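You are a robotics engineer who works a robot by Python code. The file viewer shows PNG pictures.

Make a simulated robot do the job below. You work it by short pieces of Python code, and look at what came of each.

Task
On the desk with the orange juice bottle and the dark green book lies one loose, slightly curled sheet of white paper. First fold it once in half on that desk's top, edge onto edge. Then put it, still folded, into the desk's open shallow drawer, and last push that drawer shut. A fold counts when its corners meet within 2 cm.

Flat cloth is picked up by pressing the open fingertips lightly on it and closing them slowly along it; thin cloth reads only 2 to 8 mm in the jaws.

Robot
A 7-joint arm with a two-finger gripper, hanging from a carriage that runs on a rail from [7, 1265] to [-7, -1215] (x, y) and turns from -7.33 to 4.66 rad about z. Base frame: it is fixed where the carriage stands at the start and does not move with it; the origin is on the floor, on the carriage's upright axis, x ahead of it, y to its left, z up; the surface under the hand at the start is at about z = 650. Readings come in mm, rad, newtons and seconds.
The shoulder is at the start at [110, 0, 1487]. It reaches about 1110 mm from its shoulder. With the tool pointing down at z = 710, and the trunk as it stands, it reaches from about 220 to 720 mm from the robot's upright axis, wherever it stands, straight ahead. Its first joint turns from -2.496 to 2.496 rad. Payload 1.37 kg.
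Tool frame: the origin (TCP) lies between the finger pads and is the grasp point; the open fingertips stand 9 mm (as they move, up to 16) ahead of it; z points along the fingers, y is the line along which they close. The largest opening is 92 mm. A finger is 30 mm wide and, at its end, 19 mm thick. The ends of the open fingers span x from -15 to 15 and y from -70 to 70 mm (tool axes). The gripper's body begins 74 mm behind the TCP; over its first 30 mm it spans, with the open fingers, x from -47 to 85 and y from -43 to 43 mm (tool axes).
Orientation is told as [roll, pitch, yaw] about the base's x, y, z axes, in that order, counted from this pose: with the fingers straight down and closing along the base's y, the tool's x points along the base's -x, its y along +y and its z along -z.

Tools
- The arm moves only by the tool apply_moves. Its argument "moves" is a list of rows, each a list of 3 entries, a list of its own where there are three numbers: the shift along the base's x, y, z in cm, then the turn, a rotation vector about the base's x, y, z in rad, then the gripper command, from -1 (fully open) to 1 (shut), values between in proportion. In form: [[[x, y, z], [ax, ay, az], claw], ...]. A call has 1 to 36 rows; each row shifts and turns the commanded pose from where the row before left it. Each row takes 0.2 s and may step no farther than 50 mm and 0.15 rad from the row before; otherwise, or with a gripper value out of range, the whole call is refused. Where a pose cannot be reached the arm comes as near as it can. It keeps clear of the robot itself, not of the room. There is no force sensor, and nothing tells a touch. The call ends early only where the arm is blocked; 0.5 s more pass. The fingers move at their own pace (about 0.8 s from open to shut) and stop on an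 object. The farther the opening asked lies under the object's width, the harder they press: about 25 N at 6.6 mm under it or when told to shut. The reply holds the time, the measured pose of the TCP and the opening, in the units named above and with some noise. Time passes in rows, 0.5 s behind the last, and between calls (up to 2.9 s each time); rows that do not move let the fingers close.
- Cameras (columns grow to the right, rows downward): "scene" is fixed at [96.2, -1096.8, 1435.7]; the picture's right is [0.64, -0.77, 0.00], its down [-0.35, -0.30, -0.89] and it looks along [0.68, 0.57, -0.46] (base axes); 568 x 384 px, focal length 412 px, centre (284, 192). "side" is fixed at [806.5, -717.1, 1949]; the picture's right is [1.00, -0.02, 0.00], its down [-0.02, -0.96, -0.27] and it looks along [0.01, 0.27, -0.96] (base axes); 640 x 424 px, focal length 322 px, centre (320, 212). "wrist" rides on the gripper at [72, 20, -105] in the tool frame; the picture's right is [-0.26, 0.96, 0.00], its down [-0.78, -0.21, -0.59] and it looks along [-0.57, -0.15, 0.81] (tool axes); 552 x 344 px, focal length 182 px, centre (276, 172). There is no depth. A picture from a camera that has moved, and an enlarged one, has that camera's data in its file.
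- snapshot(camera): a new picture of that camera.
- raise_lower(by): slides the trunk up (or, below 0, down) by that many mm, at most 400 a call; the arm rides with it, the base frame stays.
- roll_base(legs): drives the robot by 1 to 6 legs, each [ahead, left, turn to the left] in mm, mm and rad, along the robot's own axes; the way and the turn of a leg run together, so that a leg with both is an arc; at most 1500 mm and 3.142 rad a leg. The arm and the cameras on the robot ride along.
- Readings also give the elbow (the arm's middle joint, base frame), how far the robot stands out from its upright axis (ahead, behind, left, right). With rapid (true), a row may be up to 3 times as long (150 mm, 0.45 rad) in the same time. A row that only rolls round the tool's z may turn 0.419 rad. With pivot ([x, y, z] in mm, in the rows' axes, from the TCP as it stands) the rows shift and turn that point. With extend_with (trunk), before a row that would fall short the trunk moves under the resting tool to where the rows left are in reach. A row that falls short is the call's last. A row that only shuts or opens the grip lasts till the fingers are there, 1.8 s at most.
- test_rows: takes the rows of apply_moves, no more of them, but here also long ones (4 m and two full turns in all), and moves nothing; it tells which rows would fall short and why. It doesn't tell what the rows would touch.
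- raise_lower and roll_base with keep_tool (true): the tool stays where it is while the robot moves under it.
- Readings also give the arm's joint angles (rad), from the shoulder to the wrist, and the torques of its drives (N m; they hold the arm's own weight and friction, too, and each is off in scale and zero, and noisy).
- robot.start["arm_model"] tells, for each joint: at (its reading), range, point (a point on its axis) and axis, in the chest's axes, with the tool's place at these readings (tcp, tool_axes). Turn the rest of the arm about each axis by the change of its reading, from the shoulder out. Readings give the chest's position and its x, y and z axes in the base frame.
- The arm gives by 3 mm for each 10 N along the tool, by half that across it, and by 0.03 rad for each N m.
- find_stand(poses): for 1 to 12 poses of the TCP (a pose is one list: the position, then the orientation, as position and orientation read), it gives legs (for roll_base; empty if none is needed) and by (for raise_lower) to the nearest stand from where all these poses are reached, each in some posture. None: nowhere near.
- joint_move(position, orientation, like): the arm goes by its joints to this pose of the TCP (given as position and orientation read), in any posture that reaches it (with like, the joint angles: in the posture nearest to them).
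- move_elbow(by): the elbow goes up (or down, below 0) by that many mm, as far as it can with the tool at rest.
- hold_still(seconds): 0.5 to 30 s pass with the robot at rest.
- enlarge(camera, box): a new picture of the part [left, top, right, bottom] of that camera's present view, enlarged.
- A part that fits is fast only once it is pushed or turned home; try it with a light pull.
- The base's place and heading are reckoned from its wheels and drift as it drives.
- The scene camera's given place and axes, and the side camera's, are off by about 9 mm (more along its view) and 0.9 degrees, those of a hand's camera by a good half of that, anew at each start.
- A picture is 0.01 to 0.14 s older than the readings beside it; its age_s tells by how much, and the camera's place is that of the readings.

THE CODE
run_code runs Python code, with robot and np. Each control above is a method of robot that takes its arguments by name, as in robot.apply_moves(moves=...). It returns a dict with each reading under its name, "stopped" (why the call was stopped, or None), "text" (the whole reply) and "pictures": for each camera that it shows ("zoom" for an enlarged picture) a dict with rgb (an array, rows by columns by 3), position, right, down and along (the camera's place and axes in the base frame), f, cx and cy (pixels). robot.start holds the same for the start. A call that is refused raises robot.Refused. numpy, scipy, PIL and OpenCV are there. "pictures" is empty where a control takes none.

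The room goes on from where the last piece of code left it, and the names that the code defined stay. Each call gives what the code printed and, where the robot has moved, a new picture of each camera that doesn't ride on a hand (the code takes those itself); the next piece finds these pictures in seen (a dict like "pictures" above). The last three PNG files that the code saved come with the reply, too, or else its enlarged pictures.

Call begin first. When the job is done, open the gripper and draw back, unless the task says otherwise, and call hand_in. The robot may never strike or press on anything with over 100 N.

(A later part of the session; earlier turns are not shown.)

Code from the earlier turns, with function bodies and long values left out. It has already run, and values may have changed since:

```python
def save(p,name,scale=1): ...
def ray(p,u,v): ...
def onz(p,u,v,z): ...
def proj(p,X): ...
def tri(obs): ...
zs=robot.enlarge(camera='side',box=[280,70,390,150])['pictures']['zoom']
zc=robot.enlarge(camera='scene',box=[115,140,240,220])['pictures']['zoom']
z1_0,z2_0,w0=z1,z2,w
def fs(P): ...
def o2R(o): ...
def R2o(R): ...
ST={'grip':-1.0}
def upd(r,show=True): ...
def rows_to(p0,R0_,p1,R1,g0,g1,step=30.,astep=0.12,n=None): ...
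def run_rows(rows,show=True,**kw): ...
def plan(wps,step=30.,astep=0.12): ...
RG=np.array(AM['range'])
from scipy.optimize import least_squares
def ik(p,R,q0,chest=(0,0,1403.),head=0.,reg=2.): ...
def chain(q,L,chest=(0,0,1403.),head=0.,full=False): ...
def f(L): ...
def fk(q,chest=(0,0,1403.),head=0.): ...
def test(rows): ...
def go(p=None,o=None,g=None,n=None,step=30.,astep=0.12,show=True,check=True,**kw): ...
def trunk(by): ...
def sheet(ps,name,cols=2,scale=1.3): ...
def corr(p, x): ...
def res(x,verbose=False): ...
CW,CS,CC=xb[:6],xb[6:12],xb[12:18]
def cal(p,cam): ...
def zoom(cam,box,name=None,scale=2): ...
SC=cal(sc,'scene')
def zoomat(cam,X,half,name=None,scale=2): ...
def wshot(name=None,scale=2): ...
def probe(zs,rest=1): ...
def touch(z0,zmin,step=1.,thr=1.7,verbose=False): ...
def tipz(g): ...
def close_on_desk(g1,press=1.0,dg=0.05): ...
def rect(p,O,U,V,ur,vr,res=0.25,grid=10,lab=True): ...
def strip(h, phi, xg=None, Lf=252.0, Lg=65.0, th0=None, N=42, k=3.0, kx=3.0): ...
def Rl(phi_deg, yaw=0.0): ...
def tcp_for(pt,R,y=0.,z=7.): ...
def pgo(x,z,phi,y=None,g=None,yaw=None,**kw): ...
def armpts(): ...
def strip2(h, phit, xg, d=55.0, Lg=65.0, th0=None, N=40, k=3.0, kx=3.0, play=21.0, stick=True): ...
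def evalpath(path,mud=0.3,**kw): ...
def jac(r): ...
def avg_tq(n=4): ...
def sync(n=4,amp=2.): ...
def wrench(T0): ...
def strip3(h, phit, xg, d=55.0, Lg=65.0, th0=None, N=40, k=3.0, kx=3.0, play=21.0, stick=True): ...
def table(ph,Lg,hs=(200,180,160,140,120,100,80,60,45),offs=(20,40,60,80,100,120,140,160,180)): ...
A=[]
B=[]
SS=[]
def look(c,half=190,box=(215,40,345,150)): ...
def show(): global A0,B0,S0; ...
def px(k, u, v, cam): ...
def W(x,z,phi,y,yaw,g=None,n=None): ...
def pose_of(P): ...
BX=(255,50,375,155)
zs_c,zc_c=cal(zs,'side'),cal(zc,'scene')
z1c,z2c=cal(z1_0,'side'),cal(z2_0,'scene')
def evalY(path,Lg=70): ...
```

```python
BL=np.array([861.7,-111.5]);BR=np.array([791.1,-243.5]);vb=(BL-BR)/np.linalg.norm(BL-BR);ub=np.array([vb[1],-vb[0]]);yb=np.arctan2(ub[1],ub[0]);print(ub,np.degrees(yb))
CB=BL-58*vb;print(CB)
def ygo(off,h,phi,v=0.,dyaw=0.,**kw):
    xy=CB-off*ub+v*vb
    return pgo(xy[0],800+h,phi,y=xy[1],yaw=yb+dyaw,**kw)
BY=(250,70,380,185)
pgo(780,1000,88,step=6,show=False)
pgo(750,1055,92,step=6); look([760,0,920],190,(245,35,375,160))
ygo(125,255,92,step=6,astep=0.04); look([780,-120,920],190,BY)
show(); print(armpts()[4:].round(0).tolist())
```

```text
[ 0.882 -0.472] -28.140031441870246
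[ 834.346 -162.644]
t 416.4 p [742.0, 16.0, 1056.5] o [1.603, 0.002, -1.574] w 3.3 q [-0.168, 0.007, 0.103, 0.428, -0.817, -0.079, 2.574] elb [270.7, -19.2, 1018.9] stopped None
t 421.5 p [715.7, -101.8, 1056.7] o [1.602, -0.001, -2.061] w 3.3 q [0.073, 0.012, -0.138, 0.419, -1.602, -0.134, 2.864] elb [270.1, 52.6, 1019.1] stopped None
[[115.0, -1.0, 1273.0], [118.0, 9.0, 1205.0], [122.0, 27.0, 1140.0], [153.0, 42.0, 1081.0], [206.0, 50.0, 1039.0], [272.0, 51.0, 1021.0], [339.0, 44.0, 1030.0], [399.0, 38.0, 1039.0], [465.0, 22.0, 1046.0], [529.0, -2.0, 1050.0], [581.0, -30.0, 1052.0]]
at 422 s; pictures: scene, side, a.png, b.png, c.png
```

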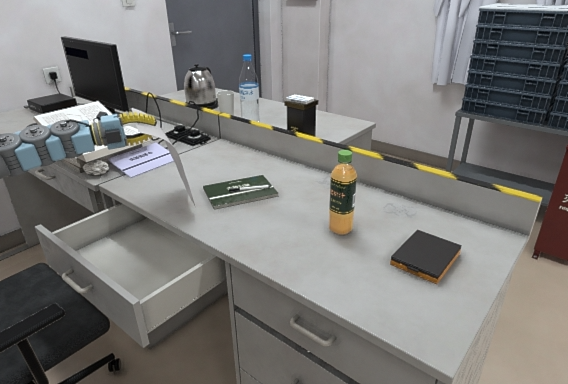

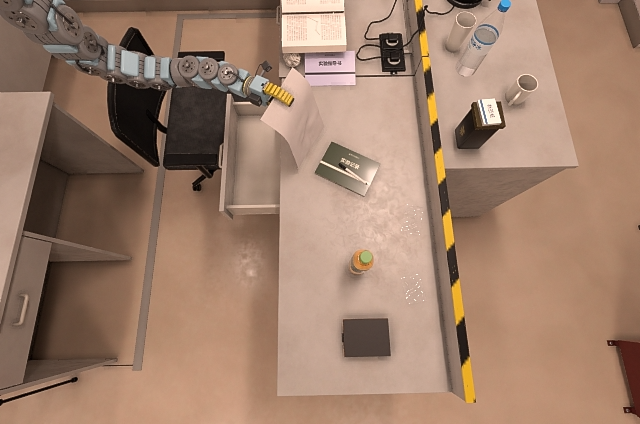

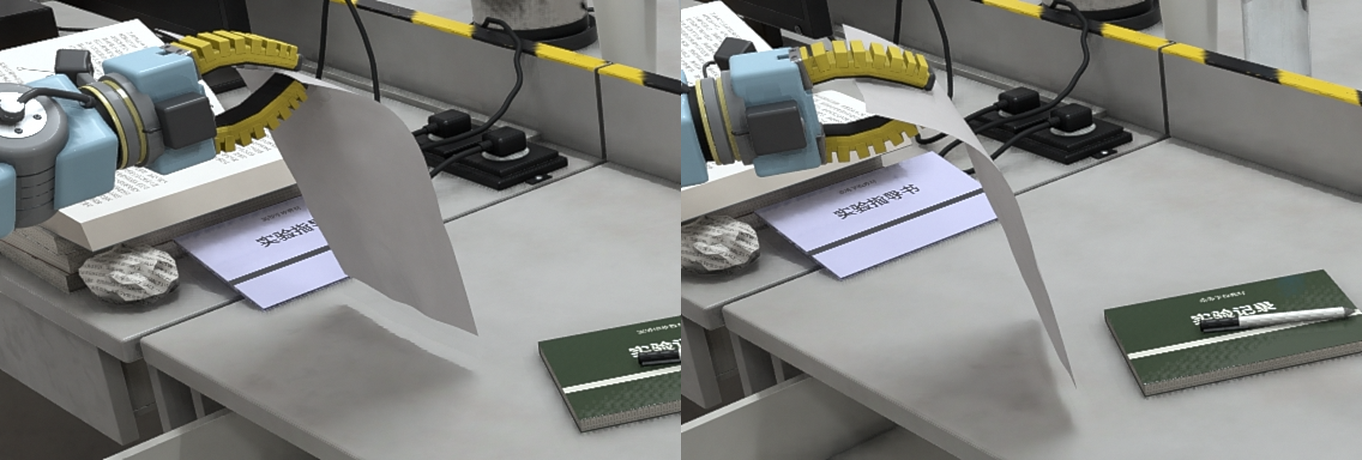

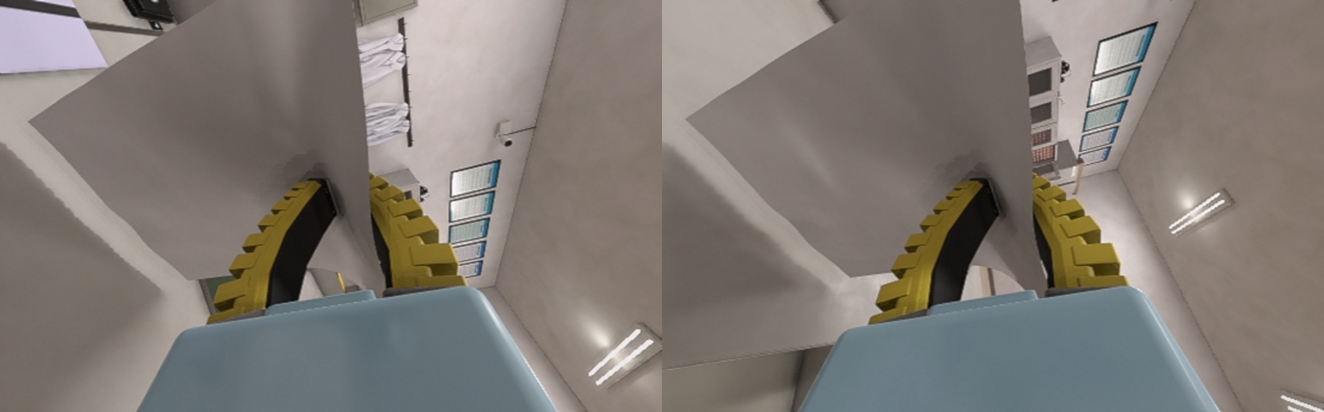

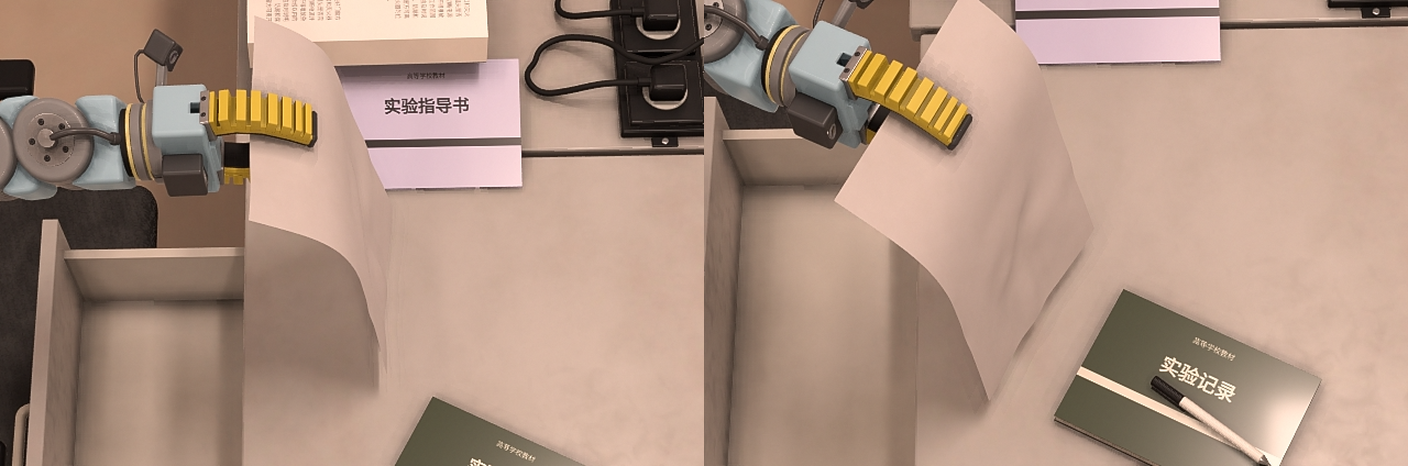

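```python
ygo(120,218,90,step=6,astep=0.04); look([770,-120,890],170,BY)
if not ST['bad']: ygo(140,190,86,step=5,astep=0.04); look([770,-120,880],170,BY)
if not ST['bad']: ygo(160,160,82,step=5,astep=0.04); look([770,-120,870],170,BY)
if not ST['bad']: ygo(165,135,78,step=5,astep=0.04); look([770,-120,860],170,BY)
show(); print(armpts()[4:].round(0).tolist())
```

```text
TEST: would fall short: row 7 (row 7: joint 7 at its end (1 is at the shoulder); short by 6.0 mm and 0.0 rad; another posture of the arm reaches the last pose; with extend_with the robot looks for a place from which the rows are in reach)
[[115.0, -1.0, 1273.0], [118.0, 9.0, 1205.0], [122.0, 27.0, 1140.0], [153.0, 42.0, 1081.0], [206.0, 50.0, 1039.0], [272.0, 51.0, 1021.0], [339.0, 44.0, 1030.0], [399.0, 38.0, 1039.0], [465.0, 22.0, 1046.0], [529.0, -2.0, 1050.0], [581.0, -30.0, 1052.0]]
at 422 s; pictures: scene, side, a.png, b.png, c.png
```

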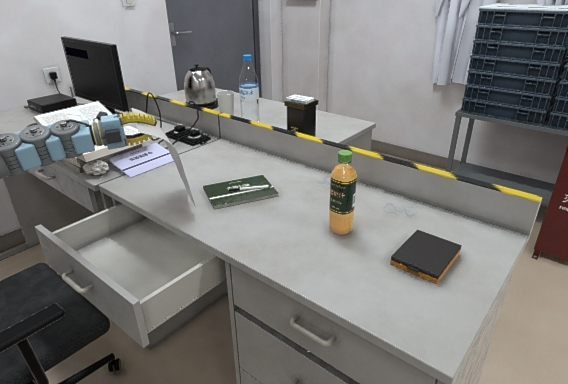

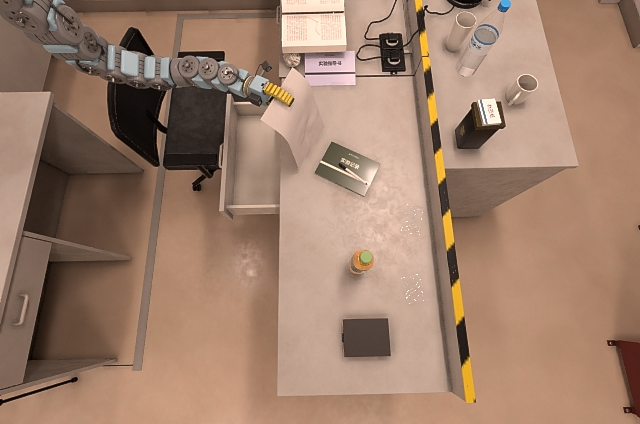

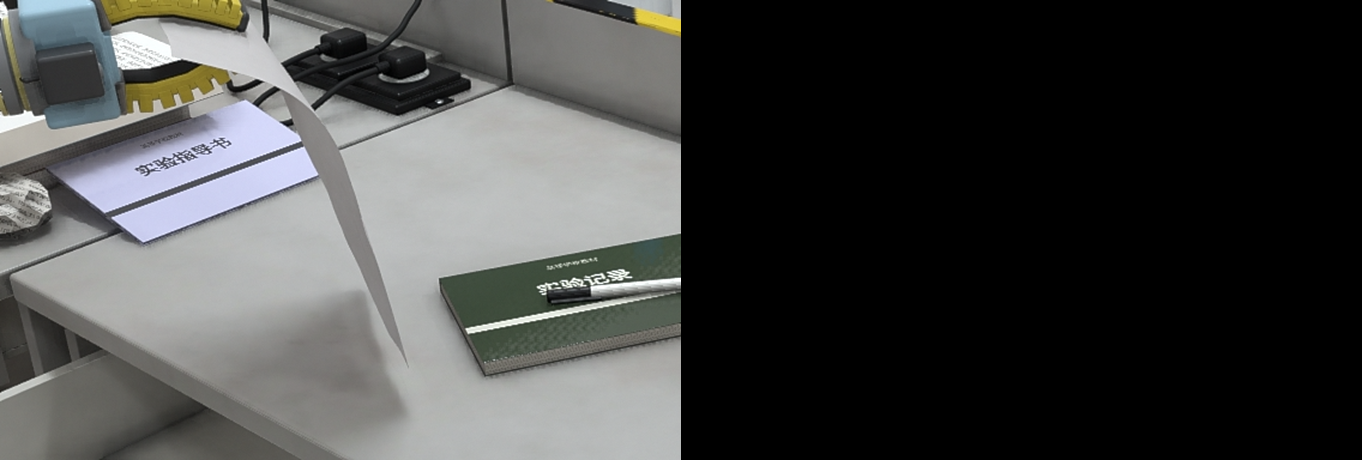

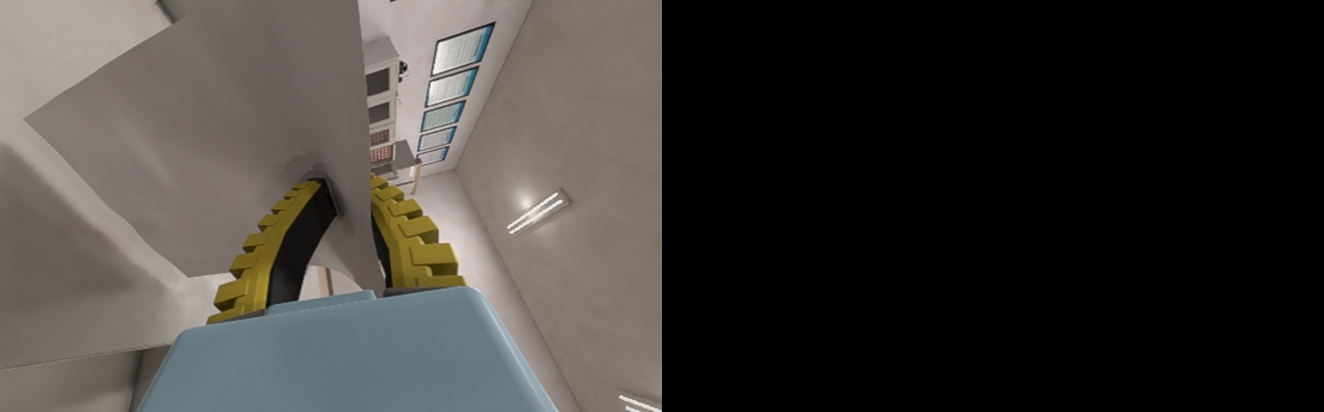

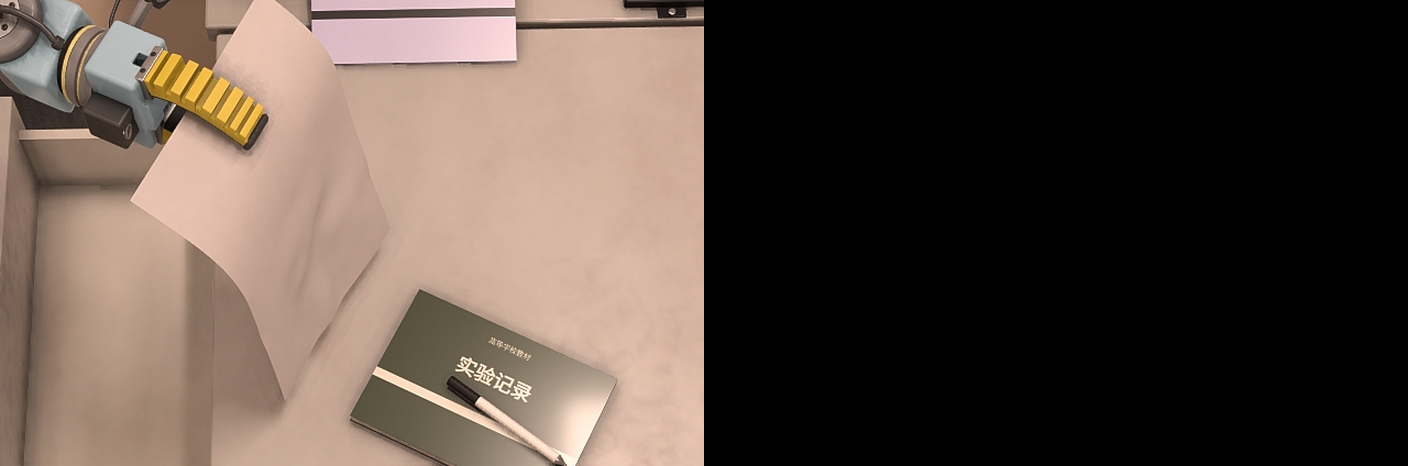

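```python
P1=robot.snapshot(camera='scene'); P2=robot.snapshot(camera='side')
save(P1['pictures']['scene'],'sc.png',2); save(P2['pictures']['side'],'sd.png',2); w=wshot('w.png')
print(ST['r']['text'])
print(RG)
```

```text
time: 421.5
position: [715.7, -101.8, 1056.7]
orientation: [1.602, -0.001, -2.061]
width: 3.3
joint angles: [0.073, 0.012, -0.138, 0.419, -1.602, -0.134, 2.864]
joint torques: [0.57, 14.32, -1.7, 5.52, -0.82, 0.2, -0.04]
elbow: [270.1, 52.6, 1019.1]
joints allow a turn about the tool's z of: [0.0, -6.283]
trunk travel left (down, up): [-394.0, 187.0]
robot x, y, heading: [4.2, -1.9, -0.001]
stands out: [737.0, 140.0, 116.0, 123.0]
chest position: [0.3, -0.1, 1477.2]
chest axes: [[1.0, 0.0, -0.0001], [0.0, 1.0, 0.0], [0.0001, 0.0, 1.0]]
[[-2.461  2.461]
 [-0.419  0.646]
 [-0.628  0.628]
 [-0.297  0.646]
 [-2.862  2.862]
 [-0.681  0.681]
 [-3.002  3.002]]
at 422 s; pictures: sc.png, sd.png, w.png
```

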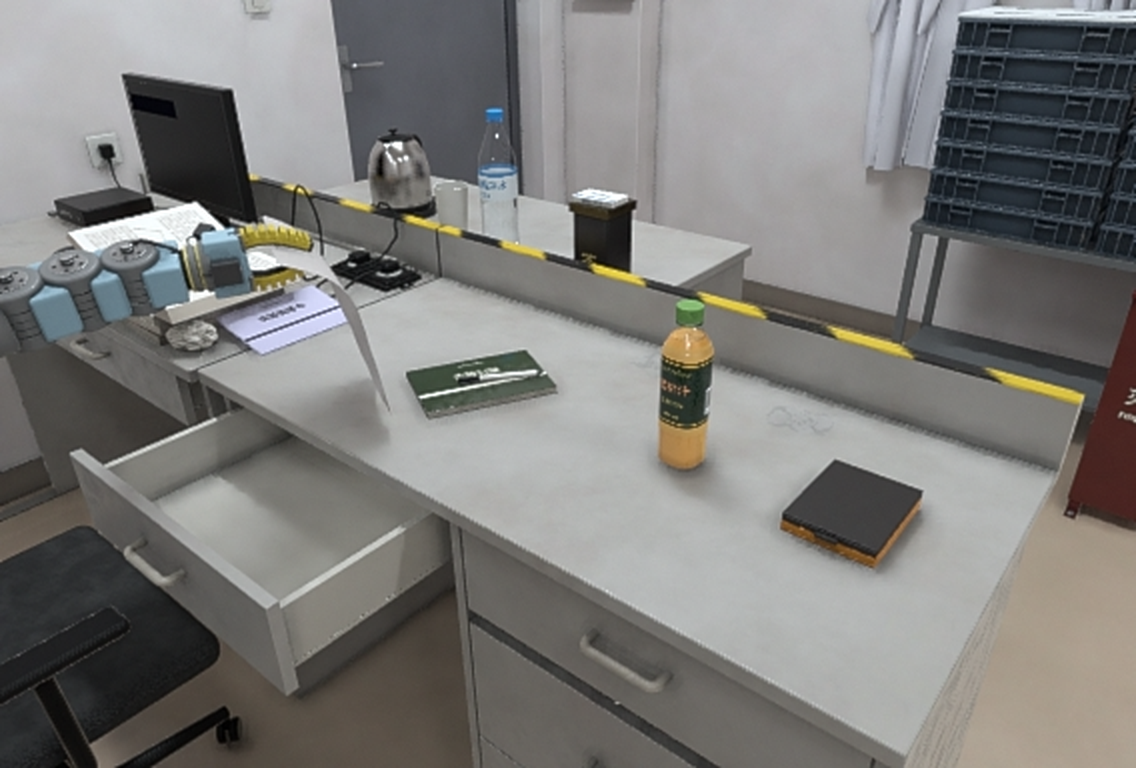

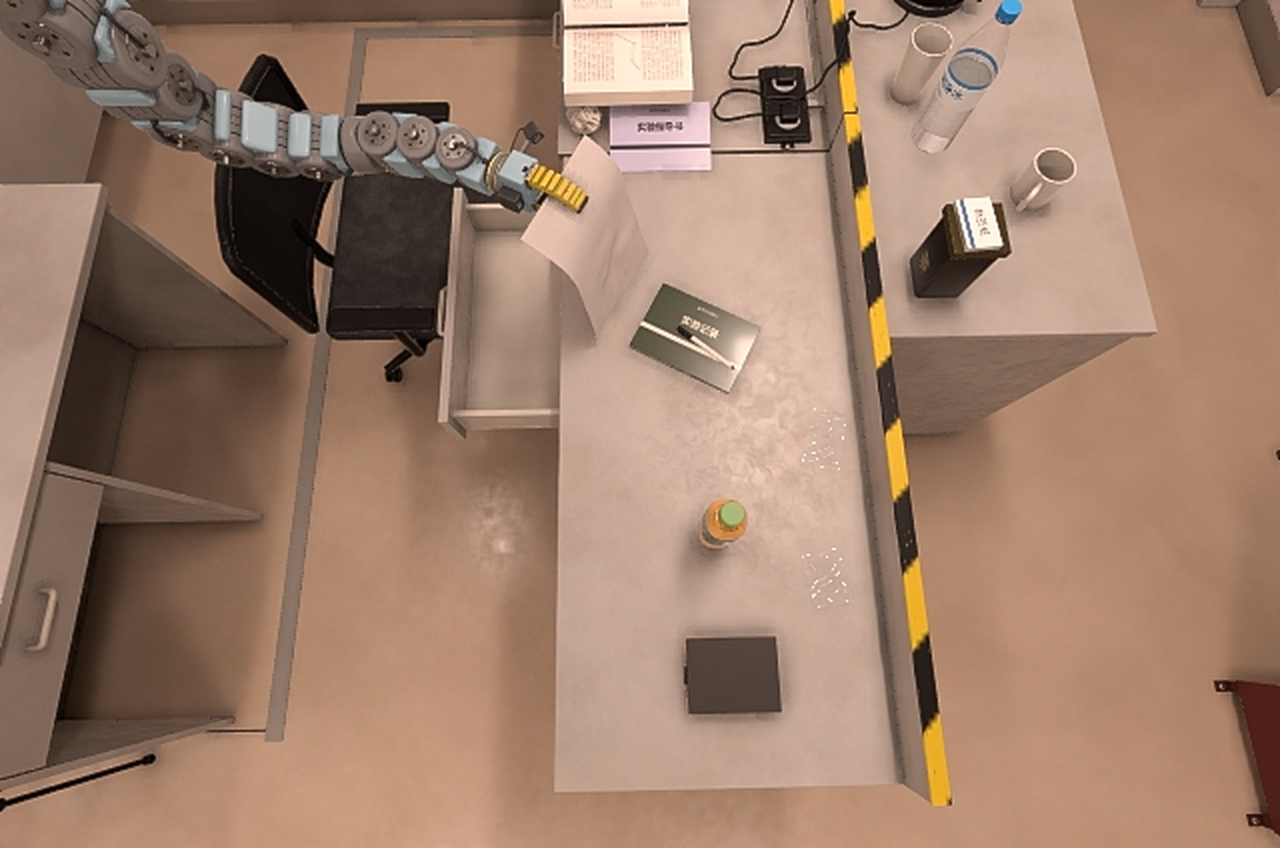

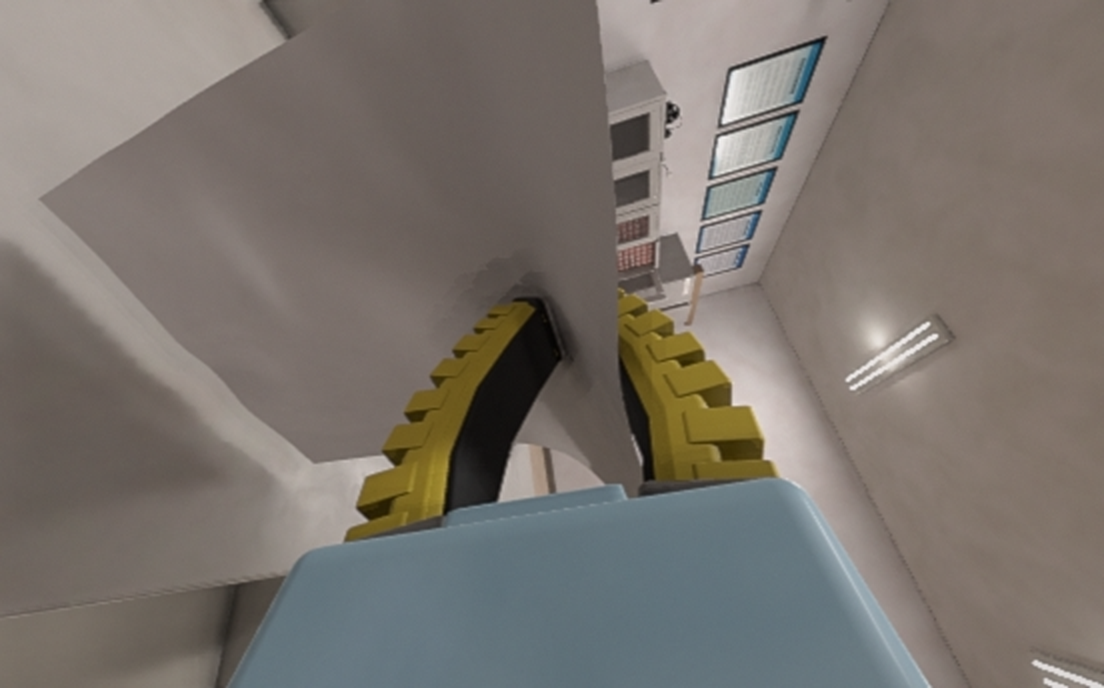

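```python
def ypose(off,h,phi,v=0.,dyaw=0.):
    xy=CB-off*ub+v*vb; R=Rl(phi,yb+dyaw); return tcp_for([xy[0],xy[1],800+h],R),R
path=[(125,255,92),(120,218,90),(140,190,86),(160,160,82),(165,135,78),(150,160,75),(120,160,58),(98,145,38),(82,120,18),(76,95,3),(74,70,0),(70,20,0)]
q0=np.array(ST['r']['joint angles'])
for chest,head in [((0,0,1477.),0),((0,0,1377.),0),((0,100,1377.),-0.25),((0,0,1280.),0),((0,100,1280.),-0.25)]:
    print(chest,head); q=np.array([0.07,0.01,-0.1,0.45,-0.8,-0.2,2.0])
    for w_ in path:
        p,R=ypose(*w_); q,e=ik(p,R,q,chest,head,reg=1.)
        pts=np.array(fk(q,chest,head)[2])
        m=pts[pts[:,0]<160]
        print(' ',w_,q.round(2),round(e,1),'min z x<160:',m[:,2].min().round(),'min z',pts[:-3,2].min().round())
```

```text
(0, 0, 1477.0) 0
  (125, 255, 92) [-0.13  0.01  0.03  0.42 -1.36 -0.21  2.93] 0.0 min z x<160: 1076.0 min z 1014.0
  (120, 218, 90) [-0.01  0.02 -0.05  0.39 -1.55 -0.17  3.  ] 2.7 min z x<160: 1076.0 min z 1010.0
  (140, 190, 86) [-0.01  0.01 -0.08  0.39 -1.54 -0.17  2.96] 0.0 min z x<160: 1076.0 min z 1005.0
  (160, 160, 82) [ 0.   -0.01 -0.11  0.4  -1.5  -0.17  2.9 ] 0.0 min z x<160: 1076.0 min z 1001.0
  (165, 135, 78) [ 0.04 -0.01 -0.13  0.39 -1.44 -0.16  2.81] 0.0 min z x<160: 1077.0 min z 998.0
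  (150, 160, 75) [ 0.01  0.   -0.11  0.42 -1.09 -0.2   2.48] 0.0 min z x<160: 1077.0 min z 1013.0
  (120, 160, 58) [ 0.03  0.05 -0.07  0.45 -0.58 -0.34  2.04] 0.0 min z x<160: 1139.0 min z 1044.0
  (98, 145, 38) [ 0.14  0.12 -0.09  0.42 -0.4  -0.47  1.87] 0.0 min z x<160: 1280.0 min z 1084.0
  (82, 120, 18) [ 0.27  0.22 -0.11  0.32 -0.28 -0.55  1.85] 0.0 min z x<160: 1349.0 min z 1136.0
  (76, 95, 3) [ 0.34  0.33 -0.11  0.15 -0.13 -0.52  1.9 ] 0.0 min z x<160: 1413.0 min z 1199.0
  (74, 70, 0) [ 0.19  0.41 -0.    0.01 -0.   -0.42  1.87] 3.5 min z x<160: 1415.0 min z 1198.0
  (70, 20, 0) [ 0.19  0.39 -0.    0.01 -0.   -0.38  1.87] 24.2 min z x<160: 1414.0 min z 1158.0
(0, 0, 1377.0) 0
  (125, 255, 92) [ 0.05  0.02 -0.21  0.5  -1.06 -0.16  2.09] 0.0 min z x<160: 1044.0 min z 961.0
  (120, 218, 90) [ 0.11  0.02 -0.24  0.47 -1.14 -0.13  2.16] 0.0 min z x<160: 1046.0 min z 955.0
  (140, 190, 86) [ 0.08  0.   -0.24  0.48 -1.1  -0.15  2.13] 0.0 min z x<160: 992.0 min z 950.0
  (160, 160, 82) [ 0.05 -0.02 -0.25  0.49 -1.09 -0.16  2.12] 0.0 min z x<160: 992.0 min z 946.0
  (165, 135, 78) [ 0.05 -0.02 -0.24  0.48 -1.03 -0.18  2.09] 0.0 min z x<160: 991.0 min z 943.0
  (150, 160, 75) [ 0.01  0.   -0.2   0.51 -0.87 -0.25  1.97] 0.0 min z x<160: 988.0 min z 953.0
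  (120, 160, 58) [ 0.05  0.07 -0.19  0.52 -0.66 -0.41  1.75] 0.0 min z x<160: 1109.0 min z 979.0
  (98, 145, 38) [ 0.17  0.15 -0.2   0.47 -0.59 -0.55  1.68] 0.0 min z x<160: 1244.0 min z 1020.0
  (82, 120, 18) [ 0.34  0.24 -0.22  0.37 -0.48 -0.63  1.74] 0.0 min z x<160: 1250.0 min z 1072.0
  (76, 95, 3) [ 0.46  0.33 -0.21  0.24 -0.27 -0.64  1.87] 0.0 min z x<160: 1313.0 min z 1125.0
  (74, 70, 0) [ 0.47  0.36 -0.2   0.17 -0.19 -0.6   1.91] 0.0 min z x<160: 1313.0 min z 1140.0
  (70, 20, 0) [ 0.44  0.39 -0.16  0.09 -0.13 -0.51  1.93] 0.0 min z x<160: 1314.0 min z 1135.0
(0, 100, 1377.0) -0.25
  (125, 255, 92) [-0.07  0.03 -0.1   0.5  -0.7  -0.17  1.98] 0.0 min z x<160: 1039.0 min z 951.0
  (120, 218, 90) [-0.03  0.03 -0.13  0.47 -0.75 -0.14  2.  ] 0.0 min z x<160: 1040.0 min z 944.0
  (140, 190, 86) [-0.06  0.01 -0.13  0.48 -0.72 -0.16  1.99] 0.0 min z x<160: 981.0 min z 938.0
  (160, 160, 82) [-0.08 -0.01 -0.13  0.49 -0.71 -0.18  1.98] 0.0 min z x<160: 980.0 min z 933.0
  (165, 135, 78) [-0.09 -0.01 -0.12  0.49 -0.67 -0.2   1.98] 0.0 min z x<160: 979.0 min z 930.0
  (150, 160, 75) [-0.11  0.01 -0.08  0.51 -0.56 -0.26  1.92] 0.0 min z x<160: 979.0 min z 943.0
  (120, 160, 58) [-0.07  0.07 -0.07  0.51 -0.38 -0.42  1.76] 0.0 min z x<160: 1109.0 min z 972.0
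  (98, 145, 38) [ 0.    0.16 -0.08  0.46 -0.31 -0.56  1.69] 0.0 min z x<160: 1245.0 min z 1016.0
  (82, 120, 18) [ 0.11  0.26 -0.1   0.35 -0.23 -0.63  1.72] 0.0 min z x<160: 1252.0 min z 1075.0
  (76, 95, 3) [ 0.17  0.36 -0.1   0.2  -0.11 -0.61  1.78] 0.0 min z x<160: 1313.0 min z 1141.0
  (74, 70, 0) [ 0.17  0.4  -0.09  0.11 -0.06 -0.56  1.8 ] 0.0 min z x<160: 1314.0 min z 1166.0
  (70, 20, 0) [ 0.05  0.44 -0.    0.01 -0.   -0.45  1.77] 6.6 min z x<160: 1315.0 min z 1145.0
(0, 0, 1280.0) 0
  (125, 255, 92) [-0.07  0.06 -0.08  0.56 -0.79 -0.29  1.93] 0.0 min z x<160: 944.0 min z 875.0
  (120, 218, 90) [-0.05  0.05 -0.11  0.54 -0.82 -0.27  1.96] 0.0 min z x<160: 943.0 min z 870.0
  (140, 190, 86) [-0.08  0.03 -0.11  0.56 -0.83 -0.29  1.96] 0.0 min z x<160: 942.0 min z 865.0
  (160, 160, 82) [-0.12  0.01 -0.13  0.57 -0.84 -0.3   1.96] 0.0 min z x<160: 887.0 min z 861.0
  (165, 135, 78) [-0.12  0.01 -0.13  0.56 -0.82 -0.32  1.95] 0.0 min z x<160: 887.0 min z 860.0
  (150, 160, 75) [-0.11  0.03 -0.11  0.58 -0.73 -0.38  1.86] 0.0 min z x<160: 942.0 min z 870.0
  (120, 160, 58) [-0.03  0.11 -0.11  0.57 -0.61 -0.53  1.71] 0.0 min z x<160: 1081.0 min z 907.0
  (98, 145, 38) [ 0.09  0.2  -0.13  0.51 -0.55 -0.66  1.65] 0.0 min z x<160: 1150.0 min z 955.0
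  (82, 120, 18) [ 0.47  0.28 -0.39  0.37 -0.76 -0.68  1.65] 0.0 min z x<160: 1157.0 min z 1026.0
  (76, 95, 3) [ 0.72  0.37 -0.41  0.22 -0.4  -0.68  1.92] 0.0 min z x<160: 1217.0 min z 1083.0
  (74, 70, 0) [ 0.69  0.39 -0.37  0.18 -0.28 -0.66  1.95] 0.0 min z x<160: 1217.0 min z 1091.0
  (70, 20, 0) [ 0.67  0.39 -0.33  0.14 -0.25 -0.6   1.96] 0.0 min z x<160: 1217.0 min z 1083.0
(0, 100, 1280.0) -0.25
  (125, 255, 92) [-0.14  0.06 -0.02  0.56 -0.52 -0.29  1.86] 0.0 min z x<160: 943.0 min z 874.0
  (120, 218, 90) [-0.12  0.05 -0.04  0.54 -0.54 -0.26  1.88] 0.0 min z x<160: 942.0 min z 868.0
  (140, 190, 86) [-0.14  0.03 -0.05  0.55 -0.54 -0.28  1.88] 0.0 min z x<160: 940.0 min z 862.0
  (160, 160, 82) [-0.17  0.01 -0.05  0.57 -0.55 -0.3   1.87] 0.0 min z x<160: 884.0 min z 857.0
  (165, 135, 78) [-0.17  0.01 -0.06  0.56 -0.53 -0.32  1.87] 0.0 min z x<160: 883.0 min z 855.0
  (150, 160, 75) [-0.16  0.03 -0.04  0.58 -0.46 -0.38  1.81] 0.0 min z x<160: 941.0 min z 866.0
  (120, 160, 58) [-0.11  0.12 -0.04  0.56 -0.36 -0.53  1.7 ] 0.0 min z x<160: 1082.0 min z 905.0
  (98, 145, 38) [-0.03  0.21 -0.06  0.5  -0.31 -0.66  1.66] 0.0 min z x<160: 1151.0 min z 956.0
  (82, 120, 18) [ 0.3   0.3  -0.32  0.36 -0.57 -0.68  1.61] 0.0 min z x<160: 1159.0 min z 1028.0
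  (76, 95, 3) [ 0.37  0.39 -0.26  0.22 -0.24 -0.68  1.81] 0.0 min z x<160: 1217.0 min z 1086.0
  (74, 70, 0) [ 0.37  0.42 -0.23  0.16 -0.15 -0.64  1.84] 0.0 min z x<160: 1218.0 min z 1101.0
  (70, 20, 0) [ 0.35  0.42 -0.21  0.11 -0.12 -0.58  1.84] 0.0 min z x<160: 1218.0 min z 1099.0
at 422 s; pictures: none, as the robot has not moved
```

```python
r=trunk(-100); print(r['text'])
sync()
print(np.array(armpts()).round())
for w_ in path[1:5]:
    p,R=ypose(*w_); print(w_, test(plan([(p,R,None,None)])))
```

```text
t 423.9 p [716.5, -102.0, 1056.4] o [1.602, -0.002, -2.059] w 3.3 q [0.04, 0.021, -0.195, 0.501, -1.03, -0.166, 2.094] elb [294.6, 68.7, 956.7] stopped None
[-0.2, 1.4, 1378.1] [-294.0, 287.0]
time: 423.9
position: [716.5, -102.0, 1056.4]
orientation: [1.602, -0.002, -2.059]
width: 3.3
joint angles: [0.04, 0.021, -0.195, 0.501, -1.03, -0.166, 2.094]
joint torques: [0.64, 14.24, -1.47, 5.04, -0.53, 0.89, -0.03]
elbow: [294.6, 68.7, 956.7]
trunk travel left (down, up): [-294.0, 287.0]
robot x, y, heading: [4.2, -1.9, -0.001]
stands out: [738.0, 140.0, 142.0, 123.0]
chest position: [-0.2, 1.4, 1378.1]
chest axes: [[1.0, 0.0, -0.0001], [0.0, 1.0, 0.0], [0.0001, 0.0, 1.0]]
sync [ 0.55  0.9  -1.3 ] [0.502 0.406 0.394] [ 0.001 -0.    -0.002]
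[[ 110.    1. 1463.]
 [ 110.    1. 1379.]
 [ 111.    1. 1310.]
 [ 114.    1. 1242.]
 [ 118.    1. 1174.]
 [ 122.   14. 1107.]
 [ 127.   41. 1045.]
 [ 164.   63.  992.]
 [ 223.   74.  961.]
 [ 291.   73.  960.]
 [ 351.   60.  990.]
 [ 405.   47. 1016.]
 [ 467.   27. 1036.]
 [ 528.    0. 1048.]
 [ 581.  -28. 1049.]]
(120, 218, 90) every row is in reach
(140, 190, 86) every row is in reach
(160, 160, 82) every row is in reach
(165, 135, 78) every row is in reach
at 426 s; pictures: scene, side
```

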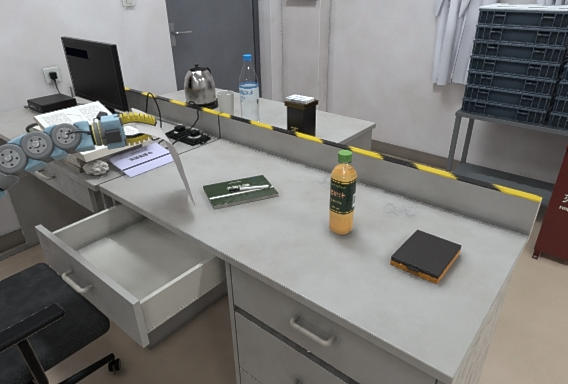

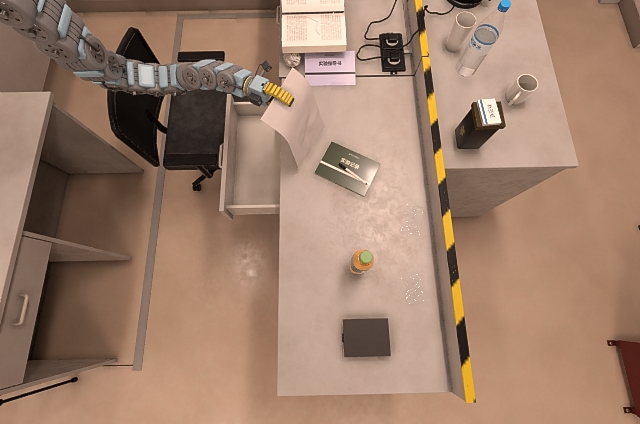

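```python
A.clear();B.clear();SS.clear()
CC=[770,-125,880]
for w_ in path[1:5]:
    ygo(*w_,step=15.)
    if ST['bad']: break
    look(CC,170,BY)
show()
```

```text
t 427.6 p [722.4, -101.7, 1019.0] o [1.574, 0.003, -2.065] w 3.3 q [0.112, 0.017, -0.237, 0.469, -1.152, -0.133, 2.185] elb [296.1, 76.1, 953.7] stopped None
Traceback (most recent call last):
  File "code17", line 13, in zoomat
    return zoom(cam,[max(0,c[0]-h*W/H),max(0,c[1]-h),min(W,c[0]+h*W/H),min(H,c[1]+h)],name,scale)
  File "code17", line 5, in zoom
    p=cal(robot.enlarge(camera=cam,box=[float(b) for b in box])['pictures']['zoom'],cam)
  File "code17", line 3, in cal
    def cal(p,cam): return corr(p,{'wrist':CW,'side':CS,'scene':CC}[cam])
                           ~~~~^^^^^^^^^^^^^^^^^^^^^^^^^^^^^^^^^^^^^^^^^^
  File "code16", line 21, in corr
    B2=B@Rot.from_rotvec(x[3:6]).as_matrix()
         ~~~~~~~~~~~~~~~^^^^^^^^
ValueError: Expected `rot_vec` to have shape (3,) or (N, 3), got (0,)
at 428 s; pictures: scene, side, 872_zoom.png
```

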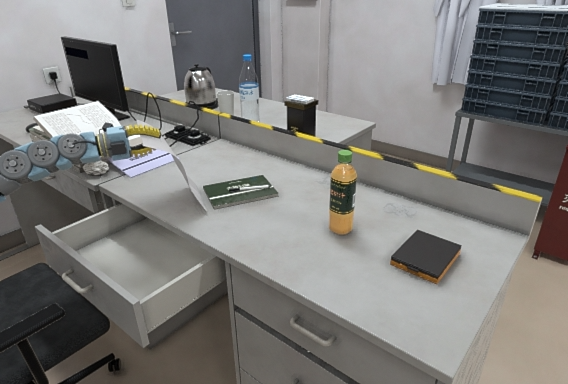

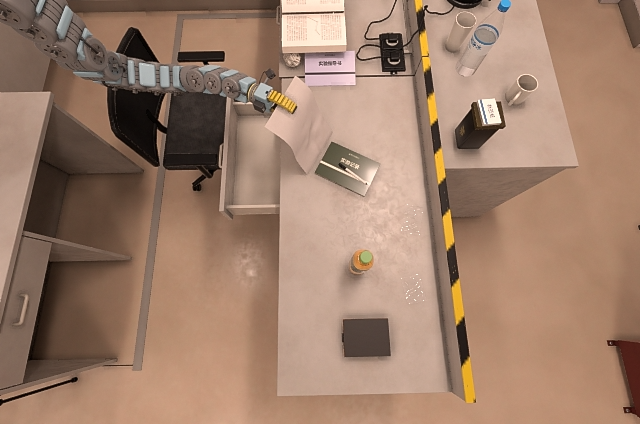

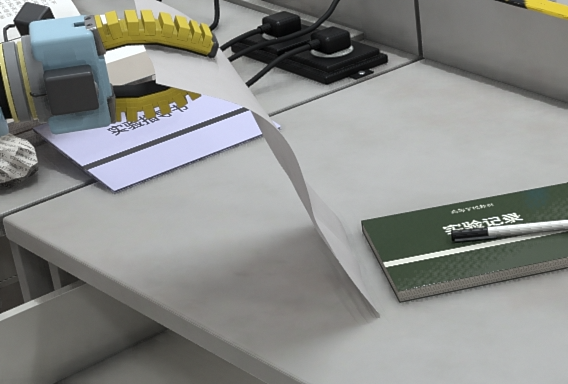

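```python
raw=seen['scene']
def resid(x):
    c=corr(raw,x)
    return np.r_[np.array(c['position'])-SC['position'],1000*(np.array(c['right'])-SC['right']),1000*(np.array(c['down'])-SC['down']),1000*(np.array(c['along'])-SC['along']),c['f']-SC['f']]
s=least_squares(resid,np.zeros(len(CS))); print(s.x,s.cost,CS)
CC=s.x.copy()
LC=[770,-125,880]
A.clear();B.clear();SS.clear()
look(LC,170,BY)
for w_ in path[2:5]:
    ygo(*w_,step=15.)
    if ST['bad']: break
    look(LC,170,BY)
show()
```

```text
[-4.86   6.751 11.096 -0.008  0.008  0.017] 3.3061605168206995e-22 [-2.365 -0.363 -2.252  0.003 -0.002  0.003]
t 429.1 p [705.4, -93.2, 990.2] o [1.506, 0.003, -2.068] w 3.3 q [0.082, 0.002, -0.248, 0.478, -1.131, -0.147, 2.152] elb [271.2, 87.4, 950.8] stopped None
t 430.9 p [689.0, -84.3, 962.4] o [1.437, 0.002, -2.069] w 3.3 q [0.047, -0.014, -0.243, 0.482, -1.124, -0.164, 2.171] elb [255.4, 91.4, 945.3] stopped None
t 431.7 p [682.4, -80.6, 936.2] o [1.361, 0.002, -2.068] w 3.3 q [0.038, -0.017, -0.234, 0.483, -1.045, -0.185, 2.122] elb [249.6, 88.6, 942.0] stopped None
at 432 s; pictures: scene, side, a.png, b.png, c.png
```

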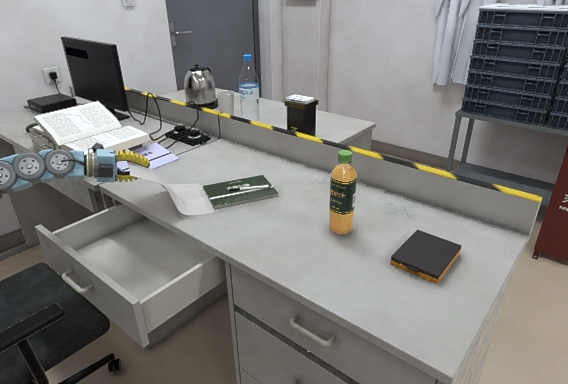

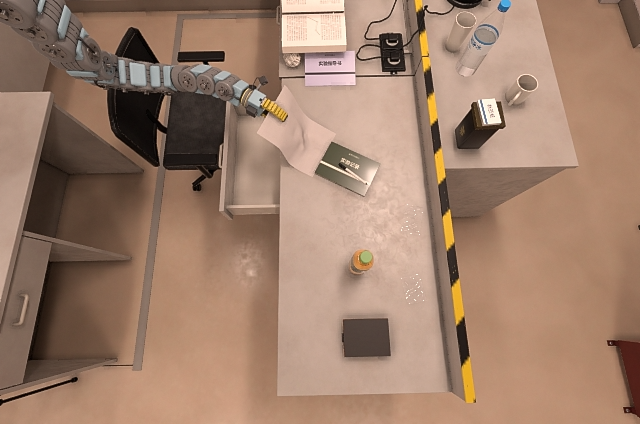

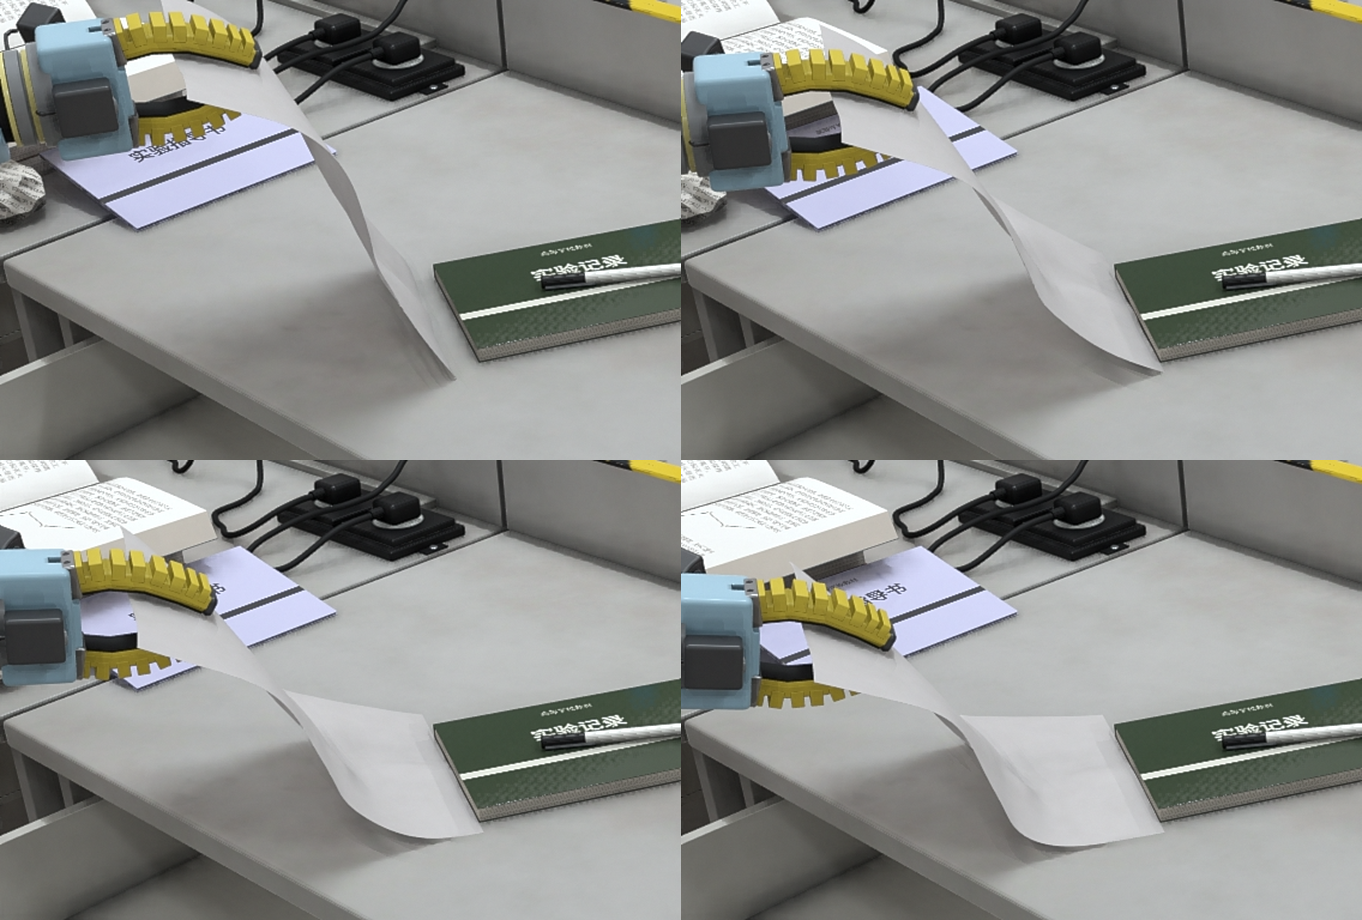

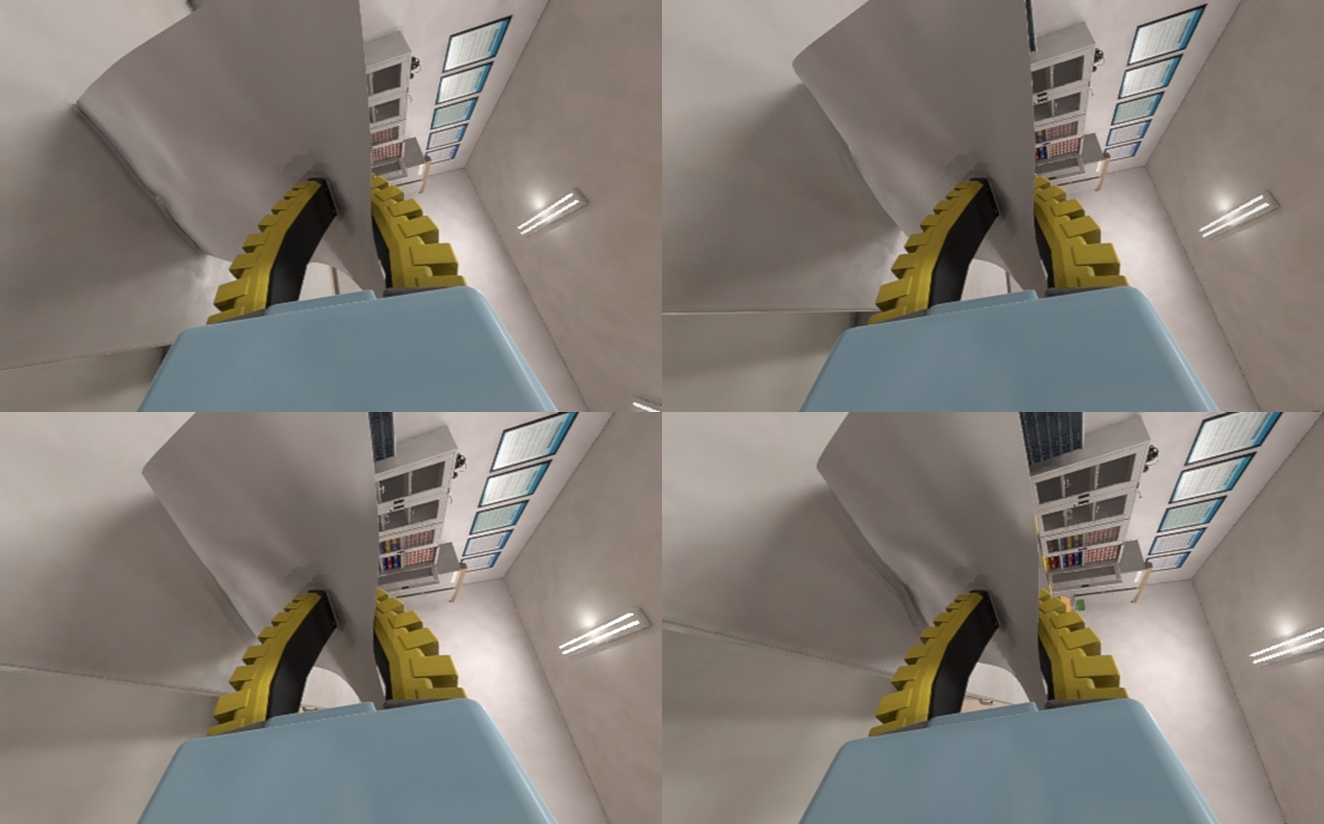

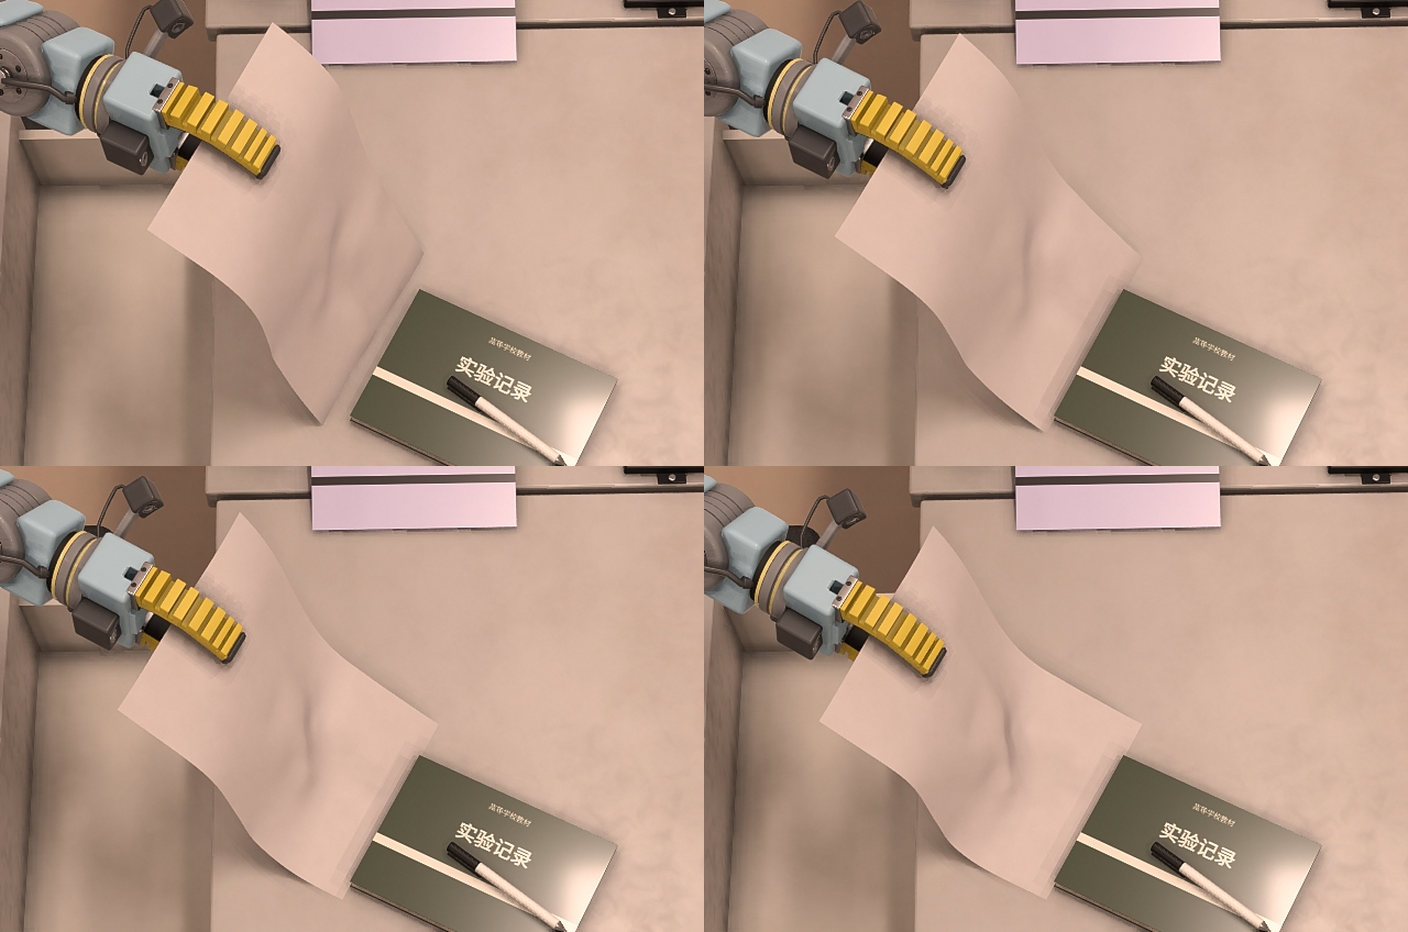

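```python
z1=zoomat('scene',[800,-190,810],60,'z1.png'); z2=zoomat('side',[810,-150,805],130,'z2.png')
```

```text
at 432 s; pictures: z1.png, z2.png
```

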